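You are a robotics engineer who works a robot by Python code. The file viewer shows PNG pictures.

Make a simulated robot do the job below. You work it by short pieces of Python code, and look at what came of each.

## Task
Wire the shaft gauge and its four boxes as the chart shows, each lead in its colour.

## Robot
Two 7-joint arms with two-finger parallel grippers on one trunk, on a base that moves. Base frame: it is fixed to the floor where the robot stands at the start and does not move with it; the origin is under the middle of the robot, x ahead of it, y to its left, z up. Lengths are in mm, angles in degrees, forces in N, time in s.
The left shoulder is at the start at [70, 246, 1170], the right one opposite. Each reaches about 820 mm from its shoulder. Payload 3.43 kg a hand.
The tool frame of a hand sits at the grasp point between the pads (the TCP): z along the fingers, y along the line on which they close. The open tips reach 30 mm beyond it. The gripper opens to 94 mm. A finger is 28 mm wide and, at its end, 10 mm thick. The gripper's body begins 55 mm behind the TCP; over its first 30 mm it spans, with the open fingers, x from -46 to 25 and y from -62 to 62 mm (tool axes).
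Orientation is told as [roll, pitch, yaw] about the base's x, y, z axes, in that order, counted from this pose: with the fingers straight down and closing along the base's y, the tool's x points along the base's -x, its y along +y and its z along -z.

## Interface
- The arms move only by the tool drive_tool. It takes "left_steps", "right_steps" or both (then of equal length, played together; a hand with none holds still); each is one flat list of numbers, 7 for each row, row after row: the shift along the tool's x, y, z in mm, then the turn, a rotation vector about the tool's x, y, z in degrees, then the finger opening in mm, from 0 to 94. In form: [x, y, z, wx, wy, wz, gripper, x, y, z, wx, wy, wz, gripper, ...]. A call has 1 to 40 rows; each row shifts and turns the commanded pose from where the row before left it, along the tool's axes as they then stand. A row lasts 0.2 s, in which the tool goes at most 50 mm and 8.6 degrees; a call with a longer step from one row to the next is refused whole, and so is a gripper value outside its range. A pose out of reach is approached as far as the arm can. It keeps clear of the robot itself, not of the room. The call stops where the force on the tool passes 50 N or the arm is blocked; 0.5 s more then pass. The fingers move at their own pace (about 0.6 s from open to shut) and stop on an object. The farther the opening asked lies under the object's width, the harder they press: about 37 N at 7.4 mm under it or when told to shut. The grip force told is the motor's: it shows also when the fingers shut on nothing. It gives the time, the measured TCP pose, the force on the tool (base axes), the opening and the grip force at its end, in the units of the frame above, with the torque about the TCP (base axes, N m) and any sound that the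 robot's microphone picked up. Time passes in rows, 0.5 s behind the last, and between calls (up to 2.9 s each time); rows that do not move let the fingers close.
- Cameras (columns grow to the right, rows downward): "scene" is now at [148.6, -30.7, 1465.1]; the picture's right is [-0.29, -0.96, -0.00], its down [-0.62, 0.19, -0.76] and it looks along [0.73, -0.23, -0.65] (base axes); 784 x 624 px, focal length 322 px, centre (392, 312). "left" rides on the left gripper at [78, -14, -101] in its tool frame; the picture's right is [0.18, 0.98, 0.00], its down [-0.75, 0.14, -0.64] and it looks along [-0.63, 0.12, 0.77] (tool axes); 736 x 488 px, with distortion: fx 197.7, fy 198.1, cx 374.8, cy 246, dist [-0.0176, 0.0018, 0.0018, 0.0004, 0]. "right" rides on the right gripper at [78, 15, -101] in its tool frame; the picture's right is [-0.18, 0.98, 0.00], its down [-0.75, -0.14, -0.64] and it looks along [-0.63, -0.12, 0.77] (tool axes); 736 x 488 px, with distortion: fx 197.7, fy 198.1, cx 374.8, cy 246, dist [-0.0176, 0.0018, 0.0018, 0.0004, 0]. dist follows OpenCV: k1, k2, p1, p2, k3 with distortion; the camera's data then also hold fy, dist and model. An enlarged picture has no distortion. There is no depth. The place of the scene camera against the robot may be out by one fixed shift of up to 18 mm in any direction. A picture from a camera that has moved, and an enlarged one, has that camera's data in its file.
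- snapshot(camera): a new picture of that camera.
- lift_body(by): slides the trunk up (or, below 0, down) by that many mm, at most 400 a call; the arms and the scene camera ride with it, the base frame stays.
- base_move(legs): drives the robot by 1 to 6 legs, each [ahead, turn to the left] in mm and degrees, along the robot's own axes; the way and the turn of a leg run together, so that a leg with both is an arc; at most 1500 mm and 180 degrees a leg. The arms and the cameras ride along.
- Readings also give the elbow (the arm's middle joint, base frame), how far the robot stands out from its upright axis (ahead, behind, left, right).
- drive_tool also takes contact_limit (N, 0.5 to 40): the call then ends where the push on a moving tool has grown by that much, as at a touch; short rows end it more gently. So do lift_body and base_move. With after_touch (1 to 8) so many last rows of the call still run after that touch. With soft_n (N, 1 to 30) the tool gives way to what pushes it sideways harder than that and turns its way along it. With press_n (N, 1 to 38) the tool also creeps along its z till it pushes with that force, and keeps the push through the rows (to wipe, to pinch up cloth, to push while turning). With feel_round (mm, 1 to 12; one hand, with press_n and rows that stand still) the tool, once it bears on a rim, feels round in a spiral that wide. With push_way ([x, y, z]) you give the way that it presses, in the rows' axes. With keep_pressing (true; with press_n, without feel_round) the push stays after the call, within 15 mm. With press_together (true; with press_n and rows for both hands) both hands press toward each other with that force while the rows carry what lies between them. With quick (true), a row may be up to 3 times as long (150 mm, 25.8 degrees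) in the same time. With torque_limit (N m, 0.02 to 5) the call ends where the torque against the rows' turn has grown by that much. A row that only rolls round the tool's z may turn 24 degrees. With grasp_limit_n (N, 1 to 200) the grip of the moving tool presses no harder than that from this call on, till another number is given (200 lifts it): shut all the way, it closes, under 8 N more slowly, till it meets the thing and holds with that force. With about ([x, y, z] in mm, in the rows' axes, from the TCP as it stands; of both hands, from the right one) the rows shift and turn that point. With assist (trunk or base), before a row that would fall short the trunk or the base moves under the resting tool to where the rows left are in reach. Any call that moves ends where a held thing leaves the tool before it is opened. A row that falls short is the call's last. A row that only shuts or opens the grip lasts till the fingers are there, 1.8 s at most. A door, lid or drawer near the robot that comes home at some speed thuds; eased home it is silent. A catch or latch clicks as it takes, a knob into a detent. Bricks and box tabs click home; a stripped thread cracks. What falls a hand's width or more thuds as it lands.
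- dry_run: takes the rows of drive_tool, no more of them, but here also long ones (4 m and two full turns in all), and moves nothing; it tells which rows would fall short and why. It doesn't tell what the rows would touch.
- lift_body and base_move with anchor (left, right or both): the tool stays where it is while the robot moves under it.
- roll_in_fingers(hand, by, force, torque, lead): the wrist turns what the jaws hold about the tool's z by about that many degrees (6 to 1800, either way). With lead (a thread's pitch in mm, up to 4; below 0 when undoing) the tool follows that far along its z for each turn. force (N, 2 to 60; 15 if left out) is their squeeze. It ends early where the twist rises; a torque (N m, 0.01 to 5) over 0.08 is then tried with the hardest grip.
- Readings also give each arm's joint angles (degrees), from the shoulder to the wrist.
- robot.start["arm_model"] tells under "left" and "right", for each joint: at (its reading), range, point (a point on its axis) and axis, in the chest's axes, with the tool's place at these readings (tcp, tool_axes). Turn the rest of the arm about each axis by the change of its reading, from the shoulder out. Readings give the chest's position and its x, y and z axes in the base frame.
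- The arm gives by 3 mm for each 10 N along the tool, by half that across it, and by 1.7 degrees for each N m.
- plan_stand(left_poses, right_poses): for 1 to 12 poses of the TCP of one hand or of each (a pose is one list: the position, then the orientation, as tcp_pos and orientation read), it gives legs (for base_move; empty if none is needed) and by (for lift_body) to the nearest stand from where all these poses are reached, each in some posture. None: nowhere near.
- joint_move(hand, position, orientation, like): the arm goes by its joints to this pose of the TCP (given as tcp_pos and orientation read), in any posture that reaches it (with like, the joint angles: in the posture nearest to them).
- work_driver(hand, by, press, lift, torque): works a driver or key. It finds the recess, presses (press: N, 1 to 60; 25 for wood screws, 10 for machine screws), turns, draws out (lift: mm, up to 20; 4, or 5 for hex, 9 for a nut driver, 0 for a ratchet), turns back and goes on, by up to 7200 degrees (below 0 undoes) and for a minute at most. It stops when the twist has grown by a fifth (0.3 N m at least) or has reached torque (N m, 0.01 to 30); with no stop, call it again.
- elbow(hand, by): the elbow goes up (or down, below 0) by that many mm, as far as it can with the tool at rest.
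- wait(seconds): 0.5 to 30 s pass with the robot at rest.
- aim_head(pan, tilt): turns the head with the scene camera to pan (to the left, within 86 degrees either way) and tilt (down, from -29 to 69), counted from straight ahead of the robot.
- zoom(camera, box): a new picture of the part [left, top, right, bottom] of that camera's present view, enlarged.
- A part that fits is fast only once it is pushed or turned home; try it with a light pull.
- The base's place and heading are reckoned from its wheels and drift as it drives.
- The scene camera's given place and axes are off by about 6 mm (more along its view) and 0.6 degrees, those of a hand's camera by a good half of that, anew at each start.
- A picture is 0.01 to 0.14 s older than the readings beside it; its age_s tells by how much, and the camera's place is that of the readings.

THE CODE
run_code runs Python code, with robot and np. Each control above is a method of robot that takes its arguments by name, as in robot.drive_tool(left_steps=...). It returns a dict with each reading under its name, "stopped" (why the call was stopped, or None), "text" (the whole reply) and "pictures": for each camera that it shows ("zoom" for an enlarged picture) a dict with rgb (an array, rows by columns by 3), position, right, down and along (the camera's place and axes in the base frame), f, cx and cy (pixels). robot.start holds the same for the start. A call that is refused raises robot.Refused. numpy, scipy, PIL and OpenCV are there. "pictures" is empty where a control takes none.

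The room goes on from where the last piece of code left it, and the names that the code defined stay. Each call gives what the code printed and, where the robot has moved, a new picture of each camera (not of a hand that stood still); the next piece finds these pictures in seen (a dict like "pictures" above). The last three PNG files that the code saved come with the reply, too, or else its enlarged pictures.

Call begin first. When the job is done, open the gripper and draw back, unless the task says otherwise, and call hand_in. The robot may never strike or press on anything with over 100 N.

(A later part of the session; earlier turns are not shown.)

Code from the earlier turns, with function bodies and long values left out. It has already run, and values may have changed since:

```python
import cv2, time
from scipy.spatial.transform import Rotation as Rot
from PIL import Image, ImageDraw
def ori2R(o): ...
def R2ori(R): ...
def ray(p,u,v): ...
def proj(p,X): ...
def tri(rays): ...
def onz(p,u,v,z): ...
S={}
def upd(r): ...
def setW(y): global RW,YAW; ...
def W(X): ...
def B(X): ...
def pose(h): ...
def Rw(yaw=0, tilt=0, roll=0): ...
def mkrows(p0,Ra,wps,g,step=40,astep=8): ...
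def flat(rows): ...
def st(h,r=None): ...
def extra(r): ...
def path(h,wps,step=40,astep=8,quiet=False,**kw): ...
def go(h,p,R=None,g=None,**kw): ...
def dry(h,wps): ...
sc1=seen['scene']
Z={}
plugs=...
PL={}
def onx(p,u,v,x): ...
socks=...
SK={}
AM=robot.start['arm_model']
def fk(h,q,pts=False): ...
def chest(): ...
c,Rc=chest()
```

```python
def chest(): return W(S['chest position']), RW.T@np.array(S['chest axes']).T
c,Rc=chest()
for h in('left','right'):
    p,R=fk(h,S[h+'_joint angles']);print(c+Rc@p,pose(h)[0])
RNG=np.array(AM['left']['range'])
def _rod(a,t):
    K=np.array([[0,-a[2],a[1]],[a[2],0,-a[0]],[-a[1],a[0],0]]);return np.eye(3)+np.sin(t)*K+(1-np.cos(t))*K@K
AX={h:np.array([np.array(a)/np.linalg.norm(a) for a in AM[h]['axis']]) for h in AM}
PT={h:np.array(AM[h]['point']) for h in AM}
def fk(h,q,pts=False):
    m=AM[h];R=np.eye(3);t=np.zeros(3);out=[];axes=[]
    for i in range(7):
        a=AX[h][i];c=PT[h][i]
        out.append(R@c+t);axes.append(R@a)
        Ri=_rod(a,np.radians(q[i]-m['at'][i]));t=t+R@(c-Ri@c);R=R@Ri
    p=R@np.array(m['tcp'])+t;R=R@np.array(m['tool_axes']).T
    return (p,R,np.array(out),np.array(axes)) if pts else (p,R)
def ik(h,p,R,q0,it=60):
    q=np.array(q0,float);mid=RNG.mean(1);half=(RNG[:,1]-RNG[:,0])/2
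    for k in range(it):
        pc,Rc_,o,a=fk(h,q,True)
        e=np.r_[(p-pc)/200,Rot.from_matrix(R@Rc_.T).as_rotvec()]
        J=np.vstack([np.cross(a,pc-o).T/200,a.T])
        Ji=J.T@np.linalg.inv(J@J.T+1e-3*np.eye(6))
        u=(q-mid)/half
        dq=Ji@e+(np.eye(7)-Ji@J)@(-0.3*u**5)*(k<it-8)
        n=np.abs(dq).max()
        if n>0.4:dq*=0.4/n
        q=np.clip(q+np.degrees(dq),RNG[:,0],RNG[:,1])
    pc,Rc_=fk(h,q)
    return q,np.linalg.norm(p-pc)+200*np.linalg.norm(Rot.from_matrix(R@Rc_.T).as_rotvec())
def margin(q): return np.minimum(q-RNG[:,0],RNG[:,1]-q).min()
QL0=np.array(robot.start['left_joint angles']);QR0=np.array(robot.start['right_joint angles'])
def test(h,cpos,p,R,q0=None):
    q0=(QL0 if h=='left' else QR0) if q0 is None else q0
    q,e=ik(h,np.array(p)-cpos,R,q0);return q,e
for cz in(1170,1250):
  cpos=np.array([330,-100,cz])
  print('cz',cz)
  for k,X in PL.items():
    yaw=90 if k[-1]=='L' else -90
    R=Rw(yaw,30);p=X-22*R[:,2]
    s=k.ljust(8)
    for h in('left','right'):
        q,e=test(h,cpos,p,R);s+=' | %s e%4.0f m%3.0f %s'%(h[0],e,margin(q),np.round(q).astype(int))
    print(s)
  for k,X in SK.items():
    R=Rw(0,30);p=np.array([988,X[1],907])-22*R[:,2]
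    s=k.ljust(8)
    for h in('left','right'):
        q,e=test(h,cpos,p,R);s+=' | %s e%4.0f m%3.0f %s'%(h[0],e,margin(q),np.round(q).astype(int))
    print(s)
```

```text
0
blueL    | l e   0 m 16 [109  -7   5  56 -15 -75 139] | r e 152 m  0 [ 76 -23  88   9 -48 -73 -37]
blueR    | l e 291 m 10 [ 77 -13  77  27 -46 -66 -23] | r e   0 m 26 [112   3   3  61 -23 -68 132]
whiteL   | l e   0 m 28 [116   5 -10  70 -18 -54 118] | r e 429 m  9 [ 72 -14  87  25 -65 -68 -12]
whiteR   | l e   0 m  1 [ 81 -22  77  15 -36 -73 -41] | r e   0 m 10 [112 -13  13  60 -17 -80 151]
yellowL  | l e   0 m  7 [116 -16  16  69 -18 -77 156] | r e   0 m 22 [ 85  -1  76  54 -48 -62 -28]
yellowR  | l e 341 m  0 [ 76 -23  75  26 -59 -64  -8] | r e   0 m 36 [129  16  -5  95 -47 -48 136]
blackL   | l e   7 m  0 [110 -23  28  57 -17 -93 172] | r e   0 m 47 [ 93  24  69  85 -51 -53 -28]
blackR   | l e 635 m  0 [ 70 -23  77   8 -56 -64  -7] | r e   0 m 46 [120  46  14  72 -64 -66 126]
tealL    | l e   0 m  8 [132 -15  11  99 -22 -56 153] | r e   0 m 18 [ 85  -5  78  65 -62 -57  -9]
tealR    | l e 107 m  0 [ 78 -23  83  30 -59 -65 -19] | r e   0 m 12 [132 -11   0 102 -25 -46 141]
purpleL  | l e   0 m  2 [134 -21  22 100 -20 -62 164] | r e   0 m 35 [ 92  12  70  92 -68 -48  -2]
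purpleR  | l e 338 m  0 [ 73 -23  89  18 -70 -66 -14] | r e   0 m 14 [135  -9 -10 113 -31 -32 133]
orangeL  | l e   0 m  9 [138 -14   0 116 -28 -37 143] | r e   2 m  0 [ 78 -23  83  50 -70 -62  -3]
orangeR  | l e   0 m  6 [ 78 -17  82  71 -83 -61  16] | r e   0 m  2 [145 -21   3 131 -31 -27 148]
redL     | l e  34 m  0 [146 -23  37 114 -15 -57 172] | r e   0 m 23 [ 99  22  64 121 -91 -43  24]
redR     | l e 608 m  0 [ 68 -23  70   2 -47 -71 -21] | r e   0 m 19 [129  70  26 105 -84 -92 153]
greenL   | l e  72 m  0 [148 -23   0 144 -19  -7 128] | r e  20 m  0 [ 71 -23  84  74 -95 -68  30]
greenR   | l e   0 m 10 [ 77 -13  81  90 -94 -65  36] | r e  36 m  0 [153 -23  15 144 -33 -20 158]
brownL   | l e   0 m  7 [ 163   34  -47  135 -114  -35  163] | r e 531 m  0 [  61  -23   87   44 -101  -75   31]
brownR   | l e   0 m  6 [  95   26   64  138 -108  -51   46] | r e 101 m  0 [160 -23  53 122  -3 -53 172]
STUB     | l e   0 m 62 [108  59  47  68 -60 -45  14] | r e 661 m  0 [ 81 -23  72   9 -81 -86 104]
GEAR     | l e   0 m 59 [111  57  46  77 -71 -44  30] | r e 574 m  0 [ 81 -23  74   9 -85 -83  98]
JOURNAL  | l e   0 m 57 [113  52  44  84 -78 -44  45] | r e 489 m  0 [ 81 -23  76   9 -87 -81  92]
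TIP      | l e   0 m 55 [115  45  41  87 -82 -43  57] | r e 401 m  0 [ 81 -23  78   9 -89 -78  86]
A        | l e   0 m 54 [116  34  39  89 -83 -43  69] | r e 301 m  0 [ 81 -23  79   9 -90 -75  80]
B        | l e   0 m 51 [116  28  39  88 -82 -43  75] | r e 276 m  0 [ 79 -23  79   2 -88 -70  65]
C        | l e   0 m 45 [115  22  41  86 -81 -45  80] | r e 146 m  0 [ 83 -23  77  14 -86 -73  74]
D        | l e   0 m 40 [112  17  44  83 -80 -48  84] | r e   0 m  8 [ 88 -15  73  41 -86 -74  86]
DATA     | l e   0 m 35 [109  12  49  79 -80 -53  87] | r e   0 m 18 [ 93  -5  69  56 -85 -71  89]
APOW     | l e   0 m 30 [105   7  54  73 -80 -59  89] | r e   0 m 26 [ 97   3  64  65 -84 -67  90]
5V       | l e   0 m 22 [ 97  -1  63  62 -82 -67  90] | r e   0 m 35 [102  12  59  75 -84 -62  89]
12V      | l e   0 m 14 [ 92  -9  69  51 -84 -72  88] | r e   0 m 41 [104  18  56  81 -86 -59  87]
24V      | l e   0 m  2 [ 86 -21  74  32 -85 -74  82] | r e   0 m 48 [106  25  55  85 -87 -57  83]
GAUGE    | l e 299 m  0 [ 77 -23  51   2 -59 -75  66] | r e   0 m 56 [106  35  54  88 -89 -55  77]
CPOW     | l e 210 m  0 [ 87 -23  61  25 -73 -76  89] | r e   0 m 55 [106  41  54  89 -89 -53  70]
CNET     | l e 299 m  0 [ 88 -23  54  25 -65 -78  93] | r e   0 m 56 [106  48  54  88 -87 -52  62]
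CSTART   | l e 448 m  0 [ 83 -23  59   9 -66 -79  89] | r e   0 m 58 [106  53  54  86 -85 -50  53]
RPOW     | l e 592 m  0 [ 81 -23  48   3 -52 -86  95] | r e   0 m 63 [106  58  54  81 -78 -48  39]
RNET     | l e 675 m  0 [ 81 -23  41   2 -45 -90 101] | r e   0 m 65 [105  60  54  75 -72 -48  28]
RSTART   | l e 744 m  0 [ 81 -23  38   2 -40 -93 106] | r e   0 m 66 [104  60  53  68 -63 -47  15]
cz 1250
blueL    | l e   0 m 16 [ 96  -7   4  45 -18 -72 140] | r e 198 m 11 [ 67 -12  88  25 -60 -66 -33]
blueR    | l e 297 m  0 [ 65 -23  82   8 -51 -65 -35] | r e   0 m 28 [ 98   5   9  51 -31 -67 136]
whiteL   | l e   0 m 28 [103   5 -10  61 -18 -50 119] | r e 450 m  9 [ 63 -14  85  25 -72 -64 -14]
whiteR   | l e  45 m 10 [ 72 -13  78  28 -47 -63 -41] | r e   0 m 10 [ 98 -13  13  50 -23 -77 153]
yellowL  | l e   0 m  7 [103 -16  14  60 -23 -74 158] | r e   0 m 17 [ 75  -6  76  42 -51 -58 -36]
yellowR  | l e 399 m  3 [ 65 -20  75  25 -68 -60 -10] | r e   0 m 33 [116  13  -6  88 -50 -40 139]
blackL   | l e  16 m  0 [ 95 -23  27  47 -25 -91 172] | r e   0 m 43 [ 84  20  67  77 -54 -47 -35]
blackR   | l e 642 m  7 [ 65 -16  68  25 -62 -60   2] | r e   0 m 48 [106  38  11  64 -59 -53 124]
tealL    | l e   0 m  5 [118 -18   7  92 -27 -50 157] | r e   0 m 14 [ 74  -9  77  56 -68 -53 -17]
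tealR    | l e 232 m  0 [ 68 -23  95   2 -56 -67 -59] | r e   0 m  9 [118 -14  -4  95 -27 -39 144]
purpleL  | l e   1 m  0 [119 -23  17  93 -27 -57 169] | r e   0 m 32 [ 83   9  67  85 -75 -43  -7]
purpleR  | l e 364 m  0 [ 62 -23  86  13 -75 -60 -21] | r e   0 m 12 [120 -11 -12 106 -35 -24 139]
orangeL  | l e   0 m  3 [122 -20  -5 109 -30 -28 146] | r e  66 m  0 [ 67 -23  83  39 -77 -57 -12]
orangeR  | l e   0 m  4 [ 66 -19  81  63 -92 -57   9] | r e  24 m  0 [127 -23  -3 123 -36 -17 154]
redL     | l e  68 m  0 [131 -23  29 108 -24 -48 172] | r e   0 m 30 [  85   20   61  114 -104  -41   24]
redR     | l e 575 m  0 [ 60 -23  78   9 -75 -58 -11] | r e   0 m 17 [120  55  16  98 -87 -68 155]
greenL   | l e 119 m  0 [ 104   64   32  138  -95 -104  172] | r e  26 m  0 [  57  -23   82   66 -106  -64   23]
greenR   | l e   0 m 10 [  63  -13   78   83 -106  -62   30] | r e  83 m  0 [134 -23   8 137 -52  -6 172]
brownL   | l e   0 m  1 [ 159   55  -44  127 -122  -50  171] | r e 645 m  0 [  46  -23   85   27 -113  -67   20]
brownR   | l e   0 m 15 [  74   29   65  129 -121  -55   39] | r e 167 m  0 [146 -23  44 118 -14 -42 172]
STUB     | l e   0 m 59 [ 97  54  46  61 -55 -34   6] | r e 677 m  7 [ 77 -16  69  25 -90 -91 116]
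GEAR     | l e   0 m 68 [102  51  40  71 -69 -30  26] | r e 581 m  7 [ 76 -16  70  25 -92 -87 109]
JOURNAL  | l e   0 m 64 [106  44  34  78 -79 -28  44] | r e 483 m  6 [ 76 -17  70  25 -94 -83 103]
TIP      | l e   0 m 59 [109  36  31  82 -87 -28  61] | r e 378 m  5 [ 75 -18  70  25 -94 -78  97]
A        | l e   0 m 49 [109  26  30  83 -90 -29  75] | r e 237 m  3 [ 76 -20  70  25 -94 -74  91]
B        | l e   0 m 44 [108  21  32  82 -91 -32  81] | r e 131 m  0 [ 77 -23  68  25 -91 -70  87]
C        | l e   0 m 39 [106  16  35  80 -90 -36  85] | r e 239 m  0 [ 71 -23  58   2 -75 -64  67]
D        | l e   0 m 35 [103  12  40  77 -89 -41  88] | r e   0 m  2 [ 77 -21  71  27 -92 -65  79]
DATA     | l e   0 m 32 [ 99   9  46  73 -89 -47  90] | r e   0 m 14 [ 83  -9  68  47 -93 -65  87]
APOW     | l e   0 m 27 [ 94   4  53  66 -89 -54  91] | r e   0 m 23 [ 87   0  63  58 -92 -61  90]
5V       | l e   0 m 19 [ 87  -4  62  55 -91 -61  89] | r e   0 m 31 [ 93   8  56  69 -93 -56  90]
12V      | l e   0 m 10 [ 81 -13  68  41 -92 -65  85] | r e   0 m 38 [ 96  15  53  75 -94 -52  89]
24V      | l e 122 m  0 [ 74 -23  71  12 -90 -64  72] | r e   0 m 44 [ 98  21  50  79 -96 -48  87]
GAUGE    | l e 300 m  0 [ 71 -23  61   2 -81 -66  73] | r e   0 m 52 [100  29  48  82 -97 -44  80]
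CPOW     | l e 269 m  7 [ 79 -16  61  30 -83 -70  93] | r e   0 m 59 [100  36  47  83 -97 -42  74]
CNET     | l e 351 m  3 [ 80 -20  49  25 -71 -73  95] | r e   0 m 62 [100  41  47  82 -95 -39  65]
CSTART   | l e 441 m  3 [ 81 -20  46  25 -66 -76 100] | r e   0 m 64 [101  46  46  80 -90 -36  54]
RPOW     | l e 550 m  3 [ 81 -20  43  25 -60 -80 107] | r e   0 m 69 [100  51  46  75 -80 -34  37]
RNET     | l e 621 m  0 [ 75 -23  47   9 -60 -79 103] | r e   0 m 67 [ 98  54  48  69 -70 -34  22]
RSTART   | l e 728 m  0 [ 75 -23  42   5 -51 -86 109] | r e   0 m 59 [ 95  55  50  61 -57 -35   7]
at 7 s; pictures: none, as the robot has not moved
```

```python
r=upd(robot.base_move(legs=[[0,-31.4],[179,0],[0,32.9]]));print(r['text'])
r=upd(robot.aim_head(pan=0,tilt=48))
print(chest())
```

```text
time_s: 11.7
left_tcp_pos: [693.8, 69.4, 1220.7]
left_orientation: [0.2, -0.3, -15.4]
left_contact_force: [0.6, -1.0, -0.2]
left_moment: [0.0, -0.01, 0.02]
left_opening: 93.6
left_grasp_force: 0.0
left_joint angles: [170.6, 79.2, 47.9, 115.5, 12.4, -163.3, 113.5]
left_elbow: [507.1, 291.3, 1242.7]
right_tcp_pos: [497.0, -607.6, 1225.1]
right_orientation: [0.1, -0.2, -17.0]
right_contact_force: [0.7, 0.2, -0.1]
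right_moment: [0.01, 0.01, 0.05]
right_opening: 93.8
right_grasp_force: 0.0
right_joint angles: [169.4, 72.8, 47.3, 115.2, 3.2, -148.0, 101.0]
right_elbow: [207.9, -706.7, 1270.5]
trunk travel left (down, up): [-749.0, 91.0]
robot x, y, heading: [256.5, -179.6, -16.7]
stands out: [407.0, 272.0, 597.0, 591.0]
chest position: [255.5, -181.2, 1168.0]
chest axes: [[0.9563, -0.2922, 0.0], [0.2922, 0.9563, 0.0005], [-0.0001, -0.0005, 1.0]]
head pan, tilt: [0.0, 40.0]
(array([ 296.87,  -99.7 , 1168.  ]), array([[ 1.  ,  0.01,  0.  ],
       [-0.01,  1.  , -0.  ],
       [-0.  ,  0.  ,  1.  ]]))
at 13 s; pictures: scene, right, left
```

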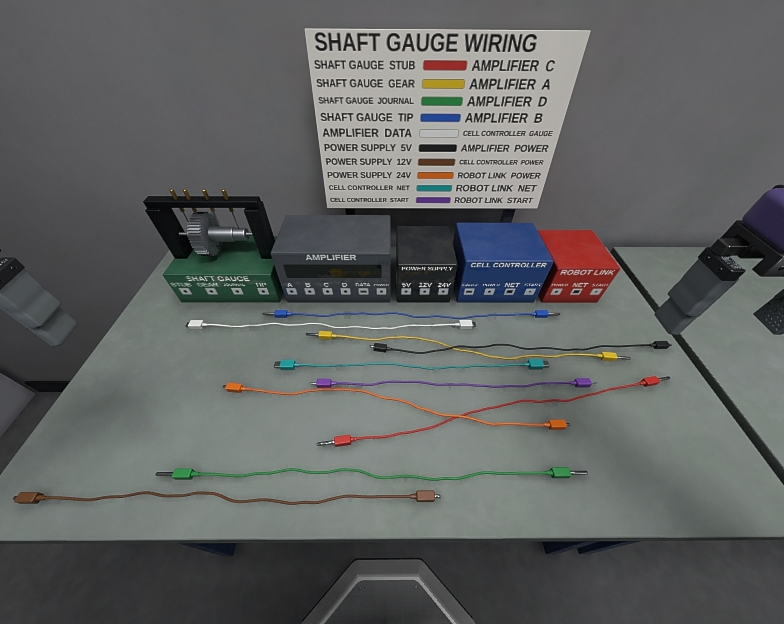

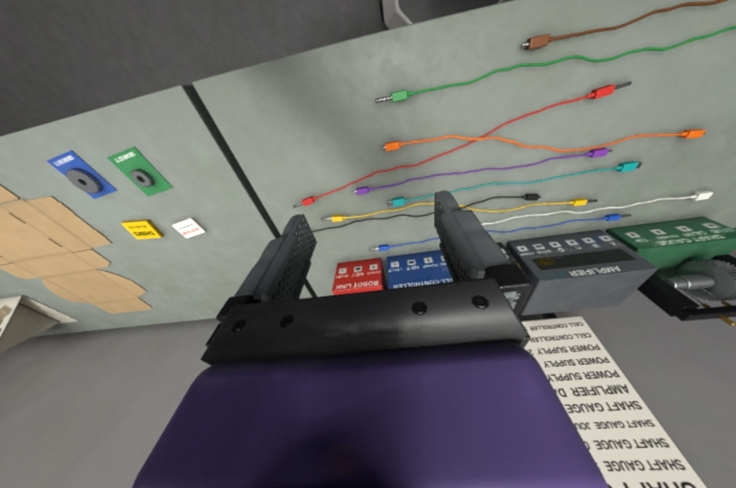

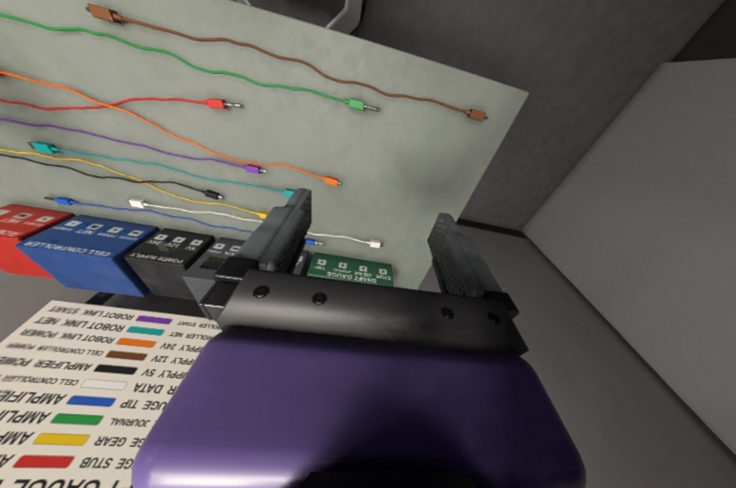

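```python
sc2=seen['scene']
r=go('left',[880,200,970],Rw(0,30),step=30)
r=go('right',[880,-420,970],Rw(0,30),step=30)
print(S['left_joint angles'],S['right_joint angles'])
```

```text
>> left joints allow a turn about the tool's z of: [240.0, -100.0]
left p [876.28 200.36 971.5 ] rpy [  0.1 -30.   -0.3] F [ 0.43 -0.39  0.3 ] M [0.01 0.   0.01] op 93.6 gf 0.0 stop None t 16.0
   >> right joints allow a turn about the tool's z of: [100.0, -230.0]
right p [ 879.23 -420.9   967.3 ] rpy [ -0.  -29.5  -0.1] F [ 0.06 -0.19  0.2 ] M [-0.01  0.02  0.  ] op 93.8 gf 0.0 stop None t 19.1
[112.8, 63.1, 57.8, 107.6, -89.9, -64.4, 68.6] [113.1, 63.4, 56.4, 105.3, -88.7, -62.3, 64.6]
at 19 s; pictures: scene, right, left
```

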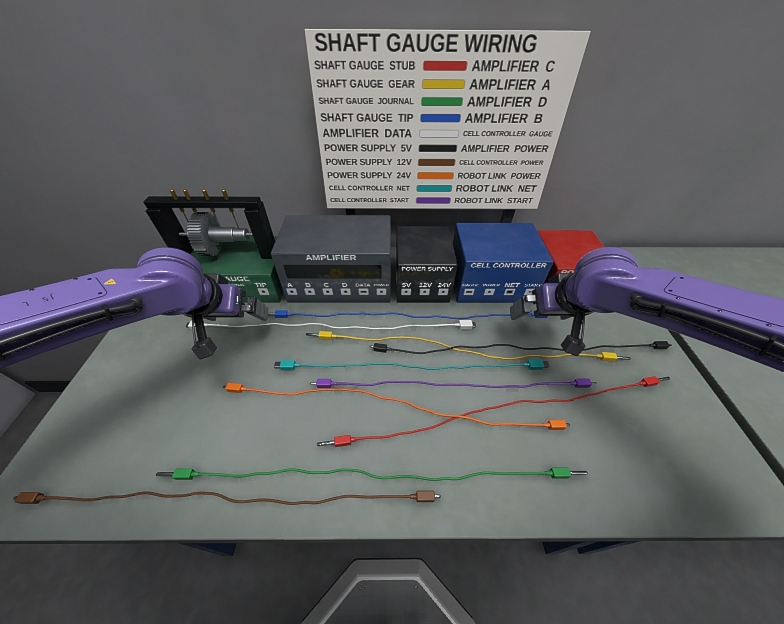

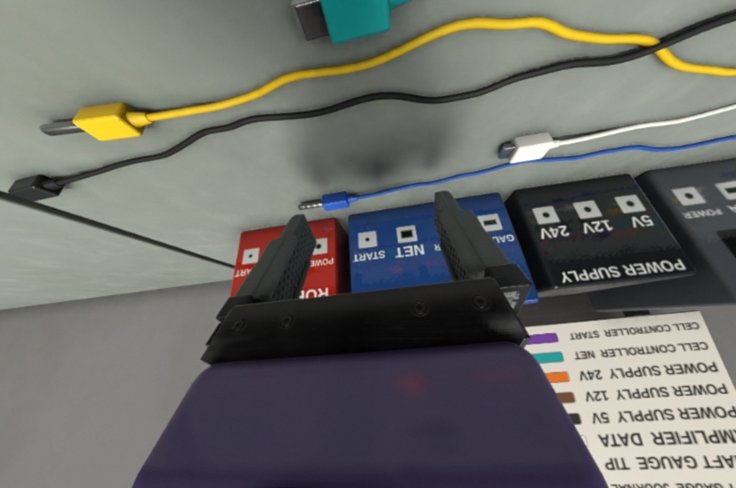

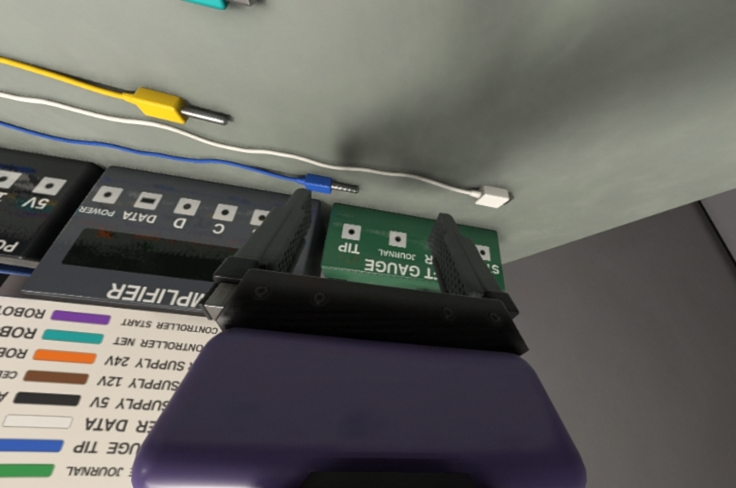

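```python
def save(img,name):
    Image.fromarray(np.ascontiguousarray(img)).save(name+'.png')
z1=robot.zoom(camera='right',box=[340,195,460,275])['pictures']['zoom']
z2=robot.zoom(camera='left',box=[290,165,420,255])['pictures']['zoom']
z3=robot.zoom(camera='left',box=[90,165,250,255])['pictures']['zoom']
print({k:v for k,v in z1.items() if k!='rgb'},z1['rgb'].shape)
print({k:v for k,v in seen['right'].items() if k!='rgb'})
save(z1['rgb'][::-1,::-1],'a');save(z2['rgb'][::-1,::-1],'b');save(z3['rgb'][::-1,::-1],'c')
print(repr(z1['right'].tolist()),z1['position'].tolist(),seen['right']['right'].tolist())
```

```text
{'position': array([ 613.1, -607.5, 1015.8]), 'right': array([0.44, 0.89, 0.09]), 'down': array([ 0.28, -0.23,  0.93]), 'along': array([ 0.85, -0.38, -0.35]), 'f': 1199.6, 'cx': 214.1, 'cy': 310.6, 'age_s': 0.083} (486, 736, 3)
{'position': array([ 613.1, -607.5, 1015.8]), 'right': array([0.44, 0.89, 0.09]), 'down': array([ 0.28, -0.23,  0.93]), 'along': array([ 0.85, -0.38, -0.35]), 'f': 197.7, 'cx': 374.8, 'cy': 246.0, 'fy': 198.1, 'dist': array([-0.02,  0.  ,  0.  ,  0.  ,  0.  ]), 'model': 'radial', 'age_s': 0.083}
[0.4387, 0.8939, 0.0921] [613.1, -607.5, 1015.8] [0.4387, 0.8939, 0.0921]
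at 19 s; pictures: a.png, b.png, c.png
```

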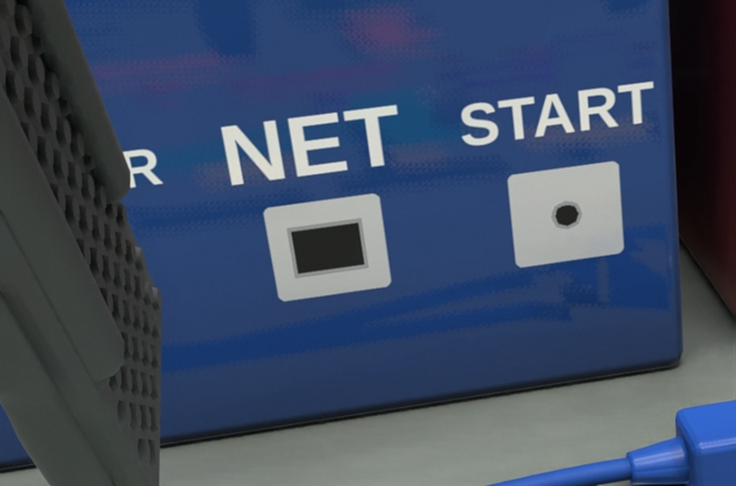

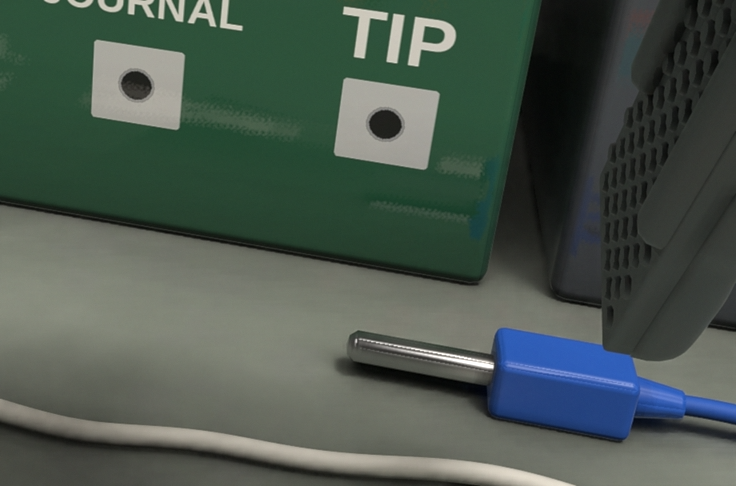

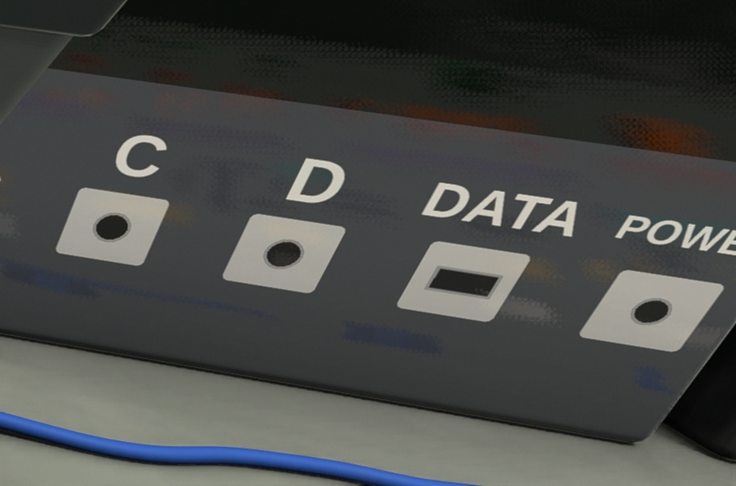

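```python
CAL={'left':np.zeros(6),'right':np.zeros(6),'scene':np.zeros(6)}
def cam(p,name,cal=None):
    c=CAL[name] if cal is None else cal
    Rm=RW.T@np.array([p['right'],p['down'],p['along']]).T
    U,_,Vt=np.linalg.svd(Rm);Rm=U@Vt
    return W(p['position'])+Rm@c[:3], Rm@Rot.from_rotvec(np.radians(c[3:6])).as_matrix()
def pj(p,X):
    o,R=cam(p,p['name']);c=(np.atleast_2d(X)-o)@R
    x=c[:,0]/c[:,2];y=c[:,1]/c[:,2]
    if p.get('dist') is not None:
        k1,k2,p1,p2,k3=p['dist'];r2=x*x+y*y;d=1+k1*r2+k2*r2*r2
        x,y=x*d+2*p1*x*y+p2*(r2+2*x*x), y*d+p1*(r2+2*y*y)+2*p2*x*y
    uv=np.c_[p['cx']+p['f']*x,p['cy']+p.get('fy',p['f'])*y]
    uv[c[:,2]<=0]=-1e4
    return uv if np.ndim(X)>1 else uv[0]
def wray(p,u,v):
    o,R=cam(p,p['name'])
    if p.get('dist') is not None:
        K=np.array([[p['f'],0,p['cx']],[0,p.get('fy',p['f']),p['cy']],[0,0,1]])
        x,y=cv2.undistortPoints(np.array([[[u,v]]],float),K,np.array(p['dist'],float))[0,0]
    else: x=(u-p['cx'])/p['f']; y=(v-p['cy'])/p['f']
    d=R@np.array([x,y,1]);return o,d/np.linalg.norm(d)
def hit(p,u,v,ax,val):
    o,d=wray(p,u,v);return o+d*(val-o[ax])/d[ax]
def snap(name):
    r=robot.snapshot(camera=name);p=r['pictures'][name];p['name']=name;return p
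SZ={'left':(736,488),'right':(736,488),'scene':(784,624)}
def zoomat(name,X,mag=6,ref=None):
    ref=snap(name) if ref is None else ref
    u,v=pj(ref,np.array(X,float));w,h=SZ[name];hw=w/mag/2;hh=h/mag/2
    if not(0<=u<=w and 0<=v<=h): return None
    u=np.clip(u,hw,w-hw);v=np.clip(v,hh,h-hh)
    p=robot.zoom(camera=name,box=[float(u-hw),float(v-hh),float(u+hw),float(v+hh)])['pictures']['zoom'];p['name']=name
    return p
def ortho(p,c,ex,ey,w,h,s):
    # c centre, ex picture right, ey picture down, w,h mm, s px/mm
    nx,ny=int(w*s),int(h*s)
    a=(np.arange(nx)-(nx-1)/2)/s;b=(np.arange(ny)-(ny-1)/2)/s
    A,Bb=np.meshgrid(a,b)
    X=np.array(c,float)+A.reshape(-1,1)*np.array(ex,float)+Bb.reshape(-1,1)*np.array(ey,float)
    uv=(pj(p,X)+PIXOFF).astype(np.float32).reshape(ny,nx,2)
    return cv2.remap(p['rgb'],uv[...,0],uv[...,1],cv2.INTER_LINEAR)
PIXOFF=-0.5
from scipy import ndimage as ndi
def findsock(p,X,win=60,s=8,ret=False):
    im=ortho(p,X,[0,-1,0],[0,0,-1],win,win,s);g=im.min(2).astype(float)
    g=cv2.GaussianBlur(g,(0,0),1)
    hi=np.percentile(g,93);th=0.5*(hi+np.percentile(g,10))
    lab,n=ndi.label(g>th);best=None
    for i in range(1,n+1):
        m=lab==i
        if m.sum()<200*s*s: continue
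        f=ndi.binary_fill_holes(m);hole=f&~m
        l2,n2=ndi.label(hole)
        if n2==0: continue
        ar=ndi.sum(hole,l2,range(1,n2+1));j=np.argmax(ar)+1;hole=l2==j
        if hole.sum()<6*s*s: continue
        ys,xs=np.nonzero(f);cy,cx=ndi.center_of_mass(hole)
        N=(g.shape[0]-1)/2
        d=dict(X=np.array(X,float)+np.array([0,-(cx-N)/s,-(cy-N)/s]),P=np.array(X,float)+np.array([0,-(xs.mean()-N)/s,-(ys.mean()-N)/s]),area=f.sum()/s/s,harea=hole.sum()/s/s,wh=((np.ptp(xs)+1)/s,(np.ptp(ys)+1)/s))
        d['off']=np.linalg.norm(d['X']-d['P'])
        if best is None or np.linalg.norm(d['X']-X)<np.linalg.norm(best['X']-X): best=d
    return (best,im) if ret else best
for k,(z,u,v) in socks.items(): SK[k]=onx(Z[z],u,v,1007)
t0=time.time();ims=[]
for h in('left','right'):
    ref=snap(h)
    for k,X in SK.items():
        if abs(X[1]-pose(h)[0][1])>260: continue
        p=zoomat(h,X,5,ref)
        if p is None: continue
        d,im=findsock(p,X,ret=True);ims.append(cv2.resize(im,(160,160)))
        print(h,k,d)
print(time.time()-t0)
def tile(ims,n):
    hh=max(i.shape[0] for i in ims);ww=max(i.shape[1] for i in ims)
    out=np.zeros((hh*((len(ims)+n-1)//n),ww*n,3),np.uint8)
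    for i,m in enumerate(ims): out[i//n*hh:i//n*hh+m.shape[0],i%n*ww:i%n*ww+m.shape[1]]=m
    return out
save(tile(ims,6),'a')
```

```text
left STUB {'X': array([1007.  ,  376.81,  914.39]), 'P': array([1007.  ,  379.24,  913.47]), 'area': np.float64(387.6875), 'harea': np.float64(51.578125), 'wh': (np.float64(22.875), np.float64(22.125)), 'off': np.float64(2.5988684456957034)}
left GEAR {'X': array([1007.  ,  310.09,  891.1 ]), 'P': array([1007.  ,  334.69,  905.82]), 'area': np.float64(2248.640625), 'harea': np.float64(16.4375), 'wh': (np.float64(60.0), np.float64(60.0)), 'off': np.float64(28.672046092219496)}
left JOURNAL {'X': array([1007.  ,  247.83,  913.14]), 'P': array([1007.  ,  249.76,  913.23]), 'area': np.float64(432.78125), 'harea': np.float64(51.84375), 'wh': (np.float64(19.875), np.float64(22.125)), 'off': np.float64(1.9275369216376785)}
left TIP {'X': array([1007.  ,  182.89,  912.5 ]), 'P': array([1007.  ,  186.35,  912.63]), 'area': np.float64(374.71875), 'harea': np.float64(52.34375), 'wh': (np.float64(17.125), np.float64(22.125)), 'off': np.float64(3.4646617978110545)}
left A {'X': array([1007.  ,  155.12,  903.96]), 'P': array([1007.  ,  158.61,  906.17]), 'area': np.float64(1157.140625), 'harea': np.float64(15.515625), 'wh': (np.float64(35.0), np.float64(60.0)), 'off': np.float64(4.128249331586396)}
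left B {'X': array([1007.  ,   82.1 ,  889.36]), 'P': array([1007.  ,   80.83,  904.53]), 'area': np.float64(1720.796875), 'harea': np.float64(20.6875), 'wh': (np.float64(37.75), np.float64(60.0)), 'off': np.float64(15.22750740048225)}
left C None
left D {'X': array([1007.  ,   20.08,  910.9 ]), 'P': array([1007.  ,   20.25,  911.02]), 'area': np.float64(534.28125), 'harea': np.float64(55.125), 'wh': (np.float64(24.375), np.float64(22.25)), 'off': np.float64(0.20854605248515704)}
left DATA {'X': array([1007.  ,  -25.75,  910.45]), 'P': array([1007.  ,  -25.48,  910.57]), 'area': np.float64(538.625), 'harea': np.float64(55.34375), 'wh': (np.float64(24.625), np.float64(22.375)), 'off': np.float64(0.29811323650608346)}
right 12V {'X': array([1007.  , -174.24,  914.2 ]), 'P': array([1007.  , -174.68,  914.27]), 'area': np.float64(537.265625), 'harea': np.float64(41.0625), 'wh': (np.float64(24.25), np.float64(22.5)), 'off': np.float64(0.44902166222679357)}
right 24V {'X': array([1007.  , -221.47,  913.63]), 'P': array([1007.  , -221.85,  913.7 ]), 'area': np.float64(545.375), 'harea': np.float64(40.21875), 'wh': (np.float64(24.375), np.float64(22.75)), 'off': np.float64(0.3830333798446922)}
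right GAUGE {'X': array([1007.  , -287.85,  912.78]), 'P': array([1007.  , -287.29,  912.52]), 'area': np.float64(517.703125), 'harea': np.float64(92.4375), 'wh': (np.float64(24.875), np.float64(22.875)), 'off': np.float64(0.6169054919326089)}
right CPOW {'X': array([1007.  , -348.54,  912.18]), 'P': array([1007.  , -329.61,  908.  ]), 'area': np.float64(2488.359375), 'harea': np.float64(53.78125), 'wh': (np.float64(51.375), np.float64(60.0)), 'off': np.float64(19.38761132774056)}
right CNET {'X': array([1007.  , -393.51,  911.54]), 'P': array([1007.  , -393.63,  911.62]), 'area': np.float64(567.890625), 'harea': np.float64(148.0625), 'wh': (np.float64(25.25), np.float64(22.875)), 'off': np.float64(0.13691863393397719)}
right CSTART {'X': array([1007.  , -446.92,  910.89]), 'P': array([1007.  , -446.94,  911.02]), 'area': np.float64(573.703125), 'harea': np.float64(20.6875), 'wh': (np.float64(25.375), np.float64(23.0)), 'off': np.float64(0.13134712649631214)}
right RPOW {'X': array([1007.  , -517.28,  910.05]), 'P': array([1007.  , -513.69,  910.82]), 'area': np.float64(415.828125), 'harea': np.float64(42.28125), 'wh': (np.float64(21.625), np.float64(23.125)), 'off': np.float64(3.6717824331609146)}
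right RNET None
right RSTART None
12.87545919418335
at 19 s; pictures: a.png
```

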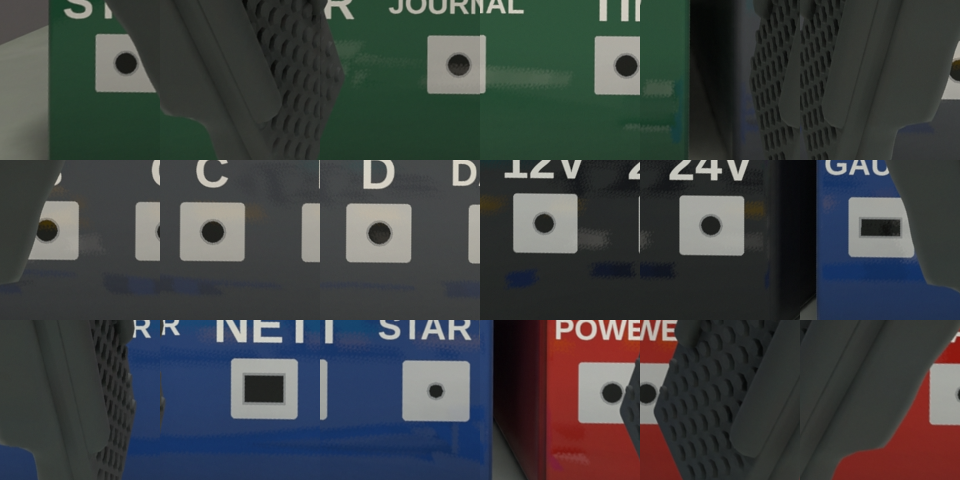

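```python
for k in SK: SK[k]=np.array([994,SK[k][1]-3,914.])
OBS=[]
def good(d): return d is not None and d['off']<0.8 and 400<d['area']<640 and 20<d['wh'][0]<28 and 18<d['wh'][1]<26
def collect(h,maxd=230,mag=4,verbose=True):
    ref=snap(h);o,Rc_=cam(ref,h);out=[]
    for k,X in SK.items():
        u,v=pj(ref,X)
        if not(40<u<696 and 30<v<280) or np.linalg.norm(X-o)>360 or abs(X[1]-o[1])>maxd: continue
        p=zoomat(h,X,mag,ref)
        if p is None: continue
        d=findsock(p,X,win=56,s=6)
        if good(d):
            u,v=pj(p,d['X']);q={a:b for a,b in p.items() if a!='rgb'}
            OBS.append(dict(h=h,k=k,p=q,xy=np.array([(u-p['cx'])/p['f'],(v-p['cy'])/p['f']]),t=S['time_s']));out.append((k,d['X'][1:].round(1).tolist()))
    if verbose: print(h,out)
    return out
collect('left');collect('right')
for h,pp,R in [('left',[940,240,935],Rw(0,30)),('right',[940,-470,935],Rw(0,30))]:
    go(h,pp,R,step=30);collect(h)
```

```text
left []
right [('12V', [-186.6, 919.6]), ('24V', [-231.2, 919.1]), ('GAUGE', [-294.0, 918.2]), ('CNET', [-394.1, 917.1]), ('CSTART', [-444.7, 916.5])]
   >> left joints allow a turn about the tool's z of: [220.0, -120.0]
left p [943.73 237.93 934.3 ] rpy [  0.1 -29.9   0.4] F [ 0.27  0.5  -0.5 ] M [ 0.01  0.02 -0.01] op 93.6 gf 0.0 stop None t 20.2
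left []
   >> right joints allow a turn about the tool's z of: [120.0, -220.0]
right p [ 941.43 -469.89  935.5 ] rpy [  0.1 -30.1   0. ] F [-0.04 -0.22 -0.2 ] M [-0.01  0.02  0.02] op 93.8 gf 0.0 stop None t 21.5
right [('24V', [-223.5, 920.5]), ('GAUGE', [-287.0, 919.9]), ('CPOW', [-337.7, 919.4]), ('CSTART', [-440.3, 918.5]), ('RPOW', [-508.4, 917.8]), ('RSTART', [-612.5, 916.8])]
at 21 s; pictures: scene, right, left, 083_zoom.png, 084_zoom.png, 085_zoom.png
```

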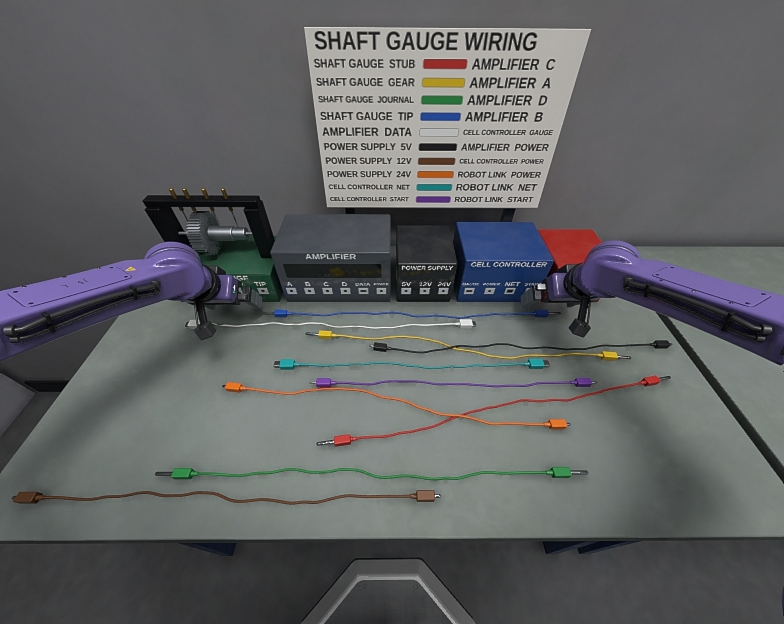

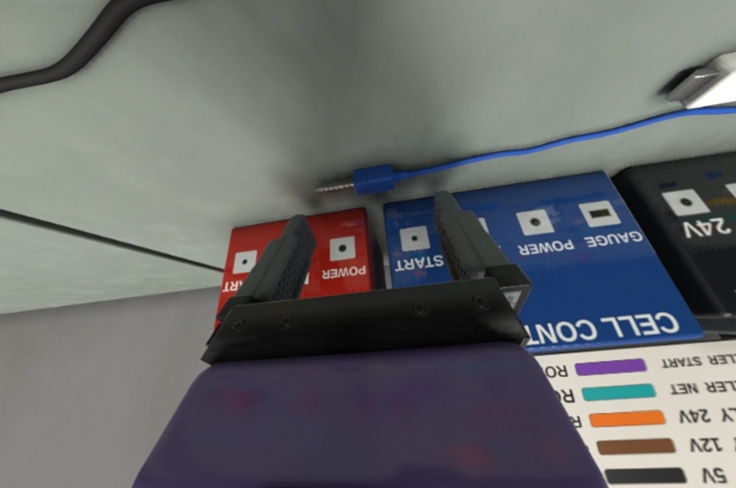

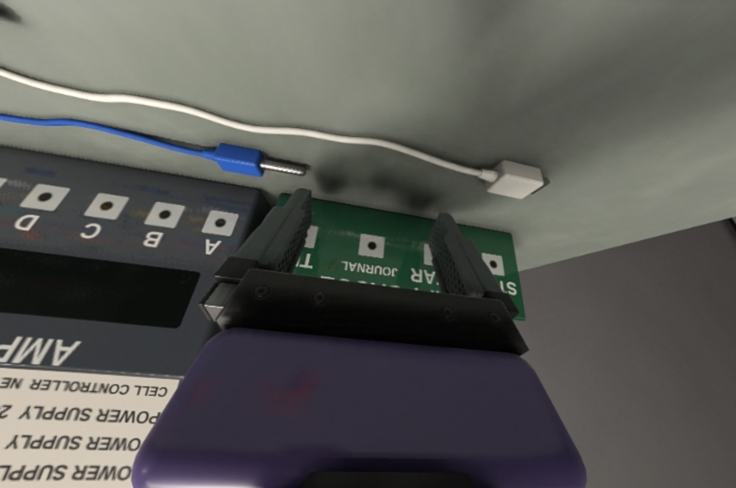

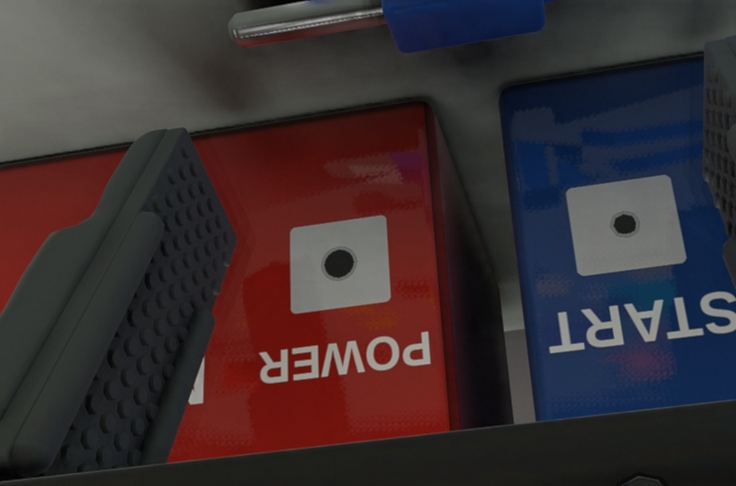

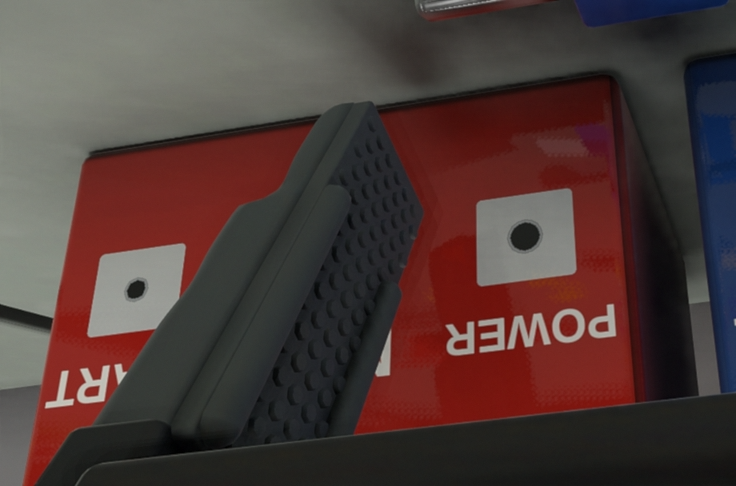

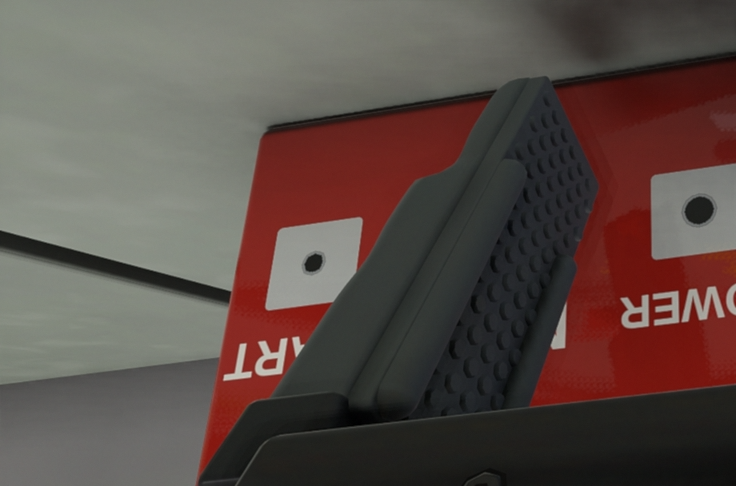

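```python
for k,y in dict(STUB=376,GEAR=312,JOURNAL=248,TIP=184,A=112,B=68,C=24,D=-20,DATA=-64,APOW=-100).items(): SK[k]=np.array([1000.,y,915])
ref=snap('left')
im=ortho(ref,[1000,170,930],[0,-1,0],[0,0,-1],500,130,2)
im2=ortho(dict(sc2,name='scene'),[1000,-110,930],[0,-1,0],[0,0,-1],1100,130,1)
save(tile([im,im2],1),'a')
for uv in [(493,264),(372,244),(220,222),(164,214),(106,205),(45,196)]: print(hit(ref,*uv,0,1000))
```

```text
[1000.    370.43  919.62]
[1000.    243.52  916.93]
[1000.    108.32  916.57]
[1000.     63.    916.44]
[1000.     17.78  915.61]
[1000.    -27.25  915.11]
at 21 s; pictures: a.png
```

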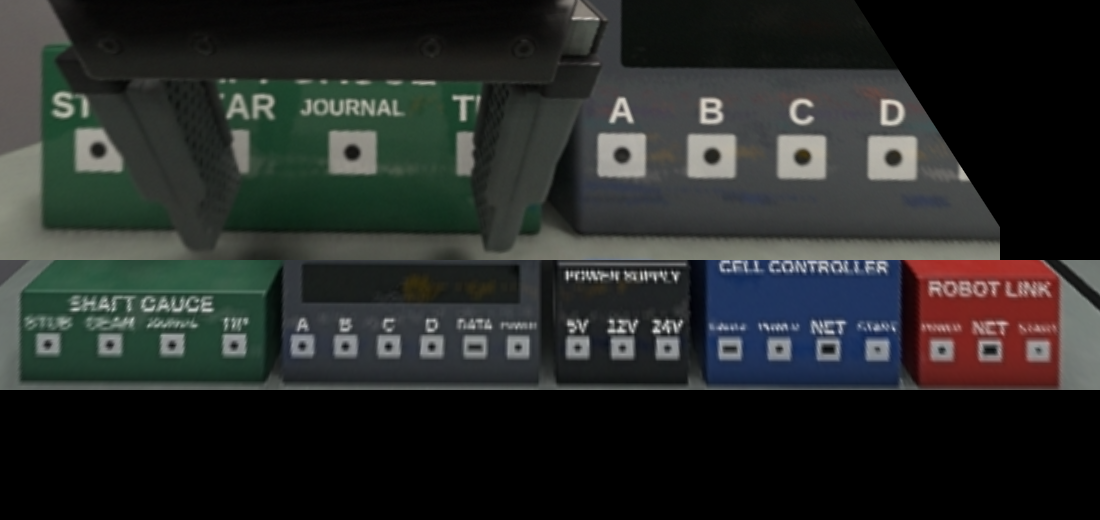

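```python
ys=dict(STUB=362,GEAR=301,JOURNAL=240,TIP=179,A=115,B=72,C=30,D=-13,DATA=-55,APOW=-97)
ys.update({'5V':-155,'12V':-198,'24V':-241,'GAUGE':-302,'CPOW':-349,'CNET':-396,'CSTART':-443,'RPOW':-504,'RNET':-552,'RSTART':-600})
for k,y in ys.items(): SK[k]=np.array([987+0.015*y,y,920.])
OBS=[]
collect('left');collect('right')
for pl,Rl,pr,Rr in [([900,120,945],Rw(0,40),[900,-330,945],Rw(0,40)),([880,60,960],Rw(-25,20),[880,-540,960],Rw(-15,25))]:
    go('left',pl,Rl,step=30,quiet=True);go('right',pr,Rr,step=30,quiet=True);st('left');st('right')
    collect('left');collect('right')
save(np.zeros((8,8,3),np.uint8),'a')
```

```text
left [('JOURNAL', [242.6, 922.1]), ('A', [116.3, 921.5]), ('B', [74.7, 921.3]), ('C', [33.3, 921.2])]
right [('24V', [-237.9, 924.4]), ('GAUGE', [-298.4, 924.2]), ('CPOW', [-346.1, 924.0]), ('CSTART', [-441.5, 923.7]), ('RPOW', [-503.9, 923.5]), ('RSTART', [-597.7, 923.1])]
left p [900.89 120.77 945.  ] rpy [ -0.4 -40.1   0.1] F [0.1  0.03 0.3 ] M [-0.02  0.01  0.01] op 93.6 gf 0.0 stop None t 24.7
right p [ 898.55 -329.38  944.9 ] rpy [ -0.3 -39.9   0.1] F [ 0.04 -0.82  0.5 ] M [-0.03 -0.02 -0.01] op 93.8 gf 0.0 stop None t 24.7
left [('GEAR', [305.1, 922.6]), ('A', [117.1, 921.7]), ('B', [75.2, 921.5]), ('D', [-8.2, 921.1]), ('DATA', [-49.8, 920.9]), ('APOW', [-91.2, 920.8])]
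right [('APOW', [-93.8, 924.0]), ('5V', [-151.9, 923.6]), ('12V', [-195.5, 923.3]), ('GAUGE', [-300.3, 922.4]), ('CPOW', [-348.2, 922.1]), ('CNET', [-396.2, 921.8]), ('RPOW', [-506.8, 920.9])]
left p [879.61  60.52 958.6 ] rpy [ -0.2 -19.9 -24.6] F [-0.34  0.11  1.2 ] M [-0.01 -0.01  0.  ] op 93.6 gf 0.0 stop None t 28.2
right p [ 880.2 -541.4  961.7] rpy [  0.5 -25.5 -14.8] F [-0.57  0.14 -0.3 ] M [-0.01 -0.01 -0.02] op 93.8 gf 0.0 stop None t 28.2
left [('GEAR', [305.6, 921.1]), ('JOURNAL', [244.6, 921.0]), ('TIP', [183.8, 920.9]), ('B', [75.3, 920.7]), ('C', [33.4, 920.6]), ('D', [-8.4, 920.5]), ('DATA', [-50.1, 920.4])]
right [('GAUGE', [-299.3, 924.8]), ('CPOW', [-346.7, 924.7]), ('CNET', [-394.2, 924.5]), ('CSTART', [-441.7, 924.3]), ('RNET', [-550.8, 923.9]), ('RSTART', [-597.8, 923.7])]
at 28 s; pictures: scene, right, left, a.png
```

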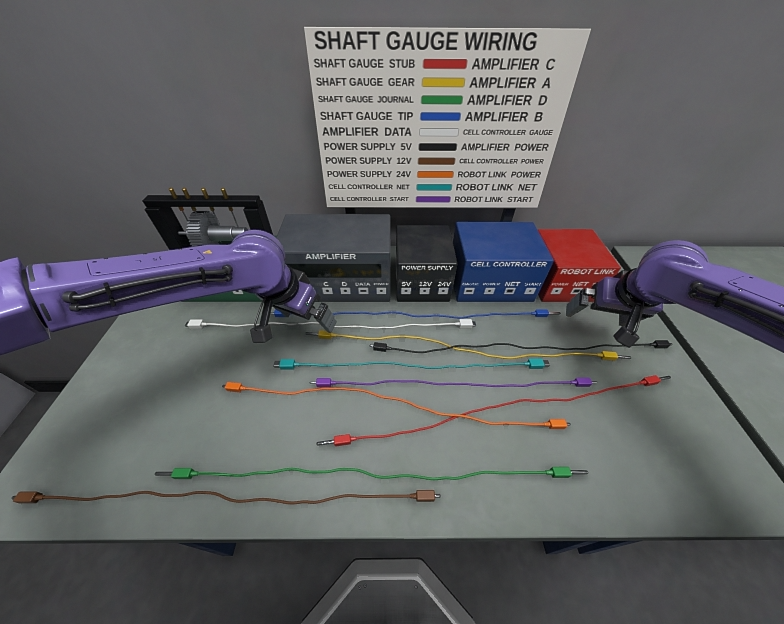

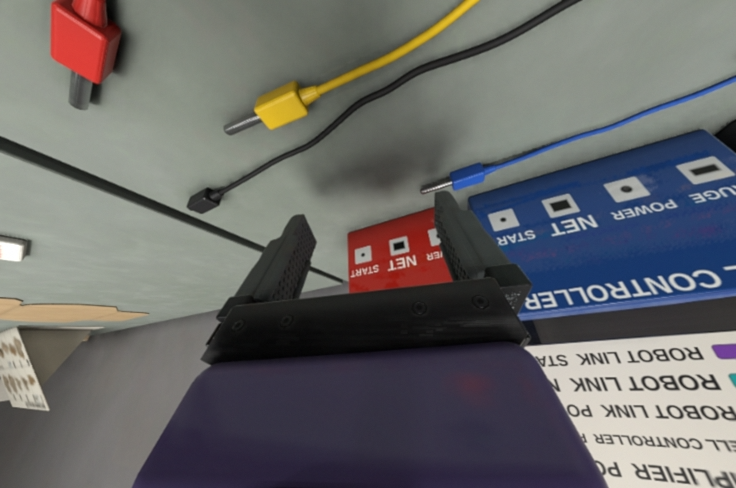

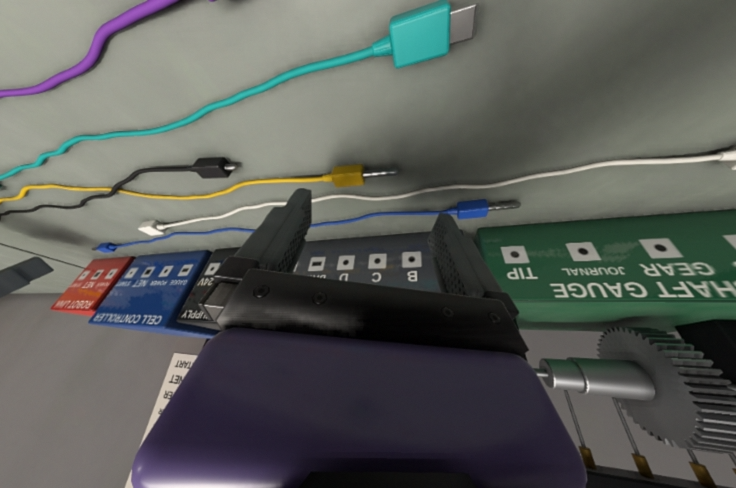

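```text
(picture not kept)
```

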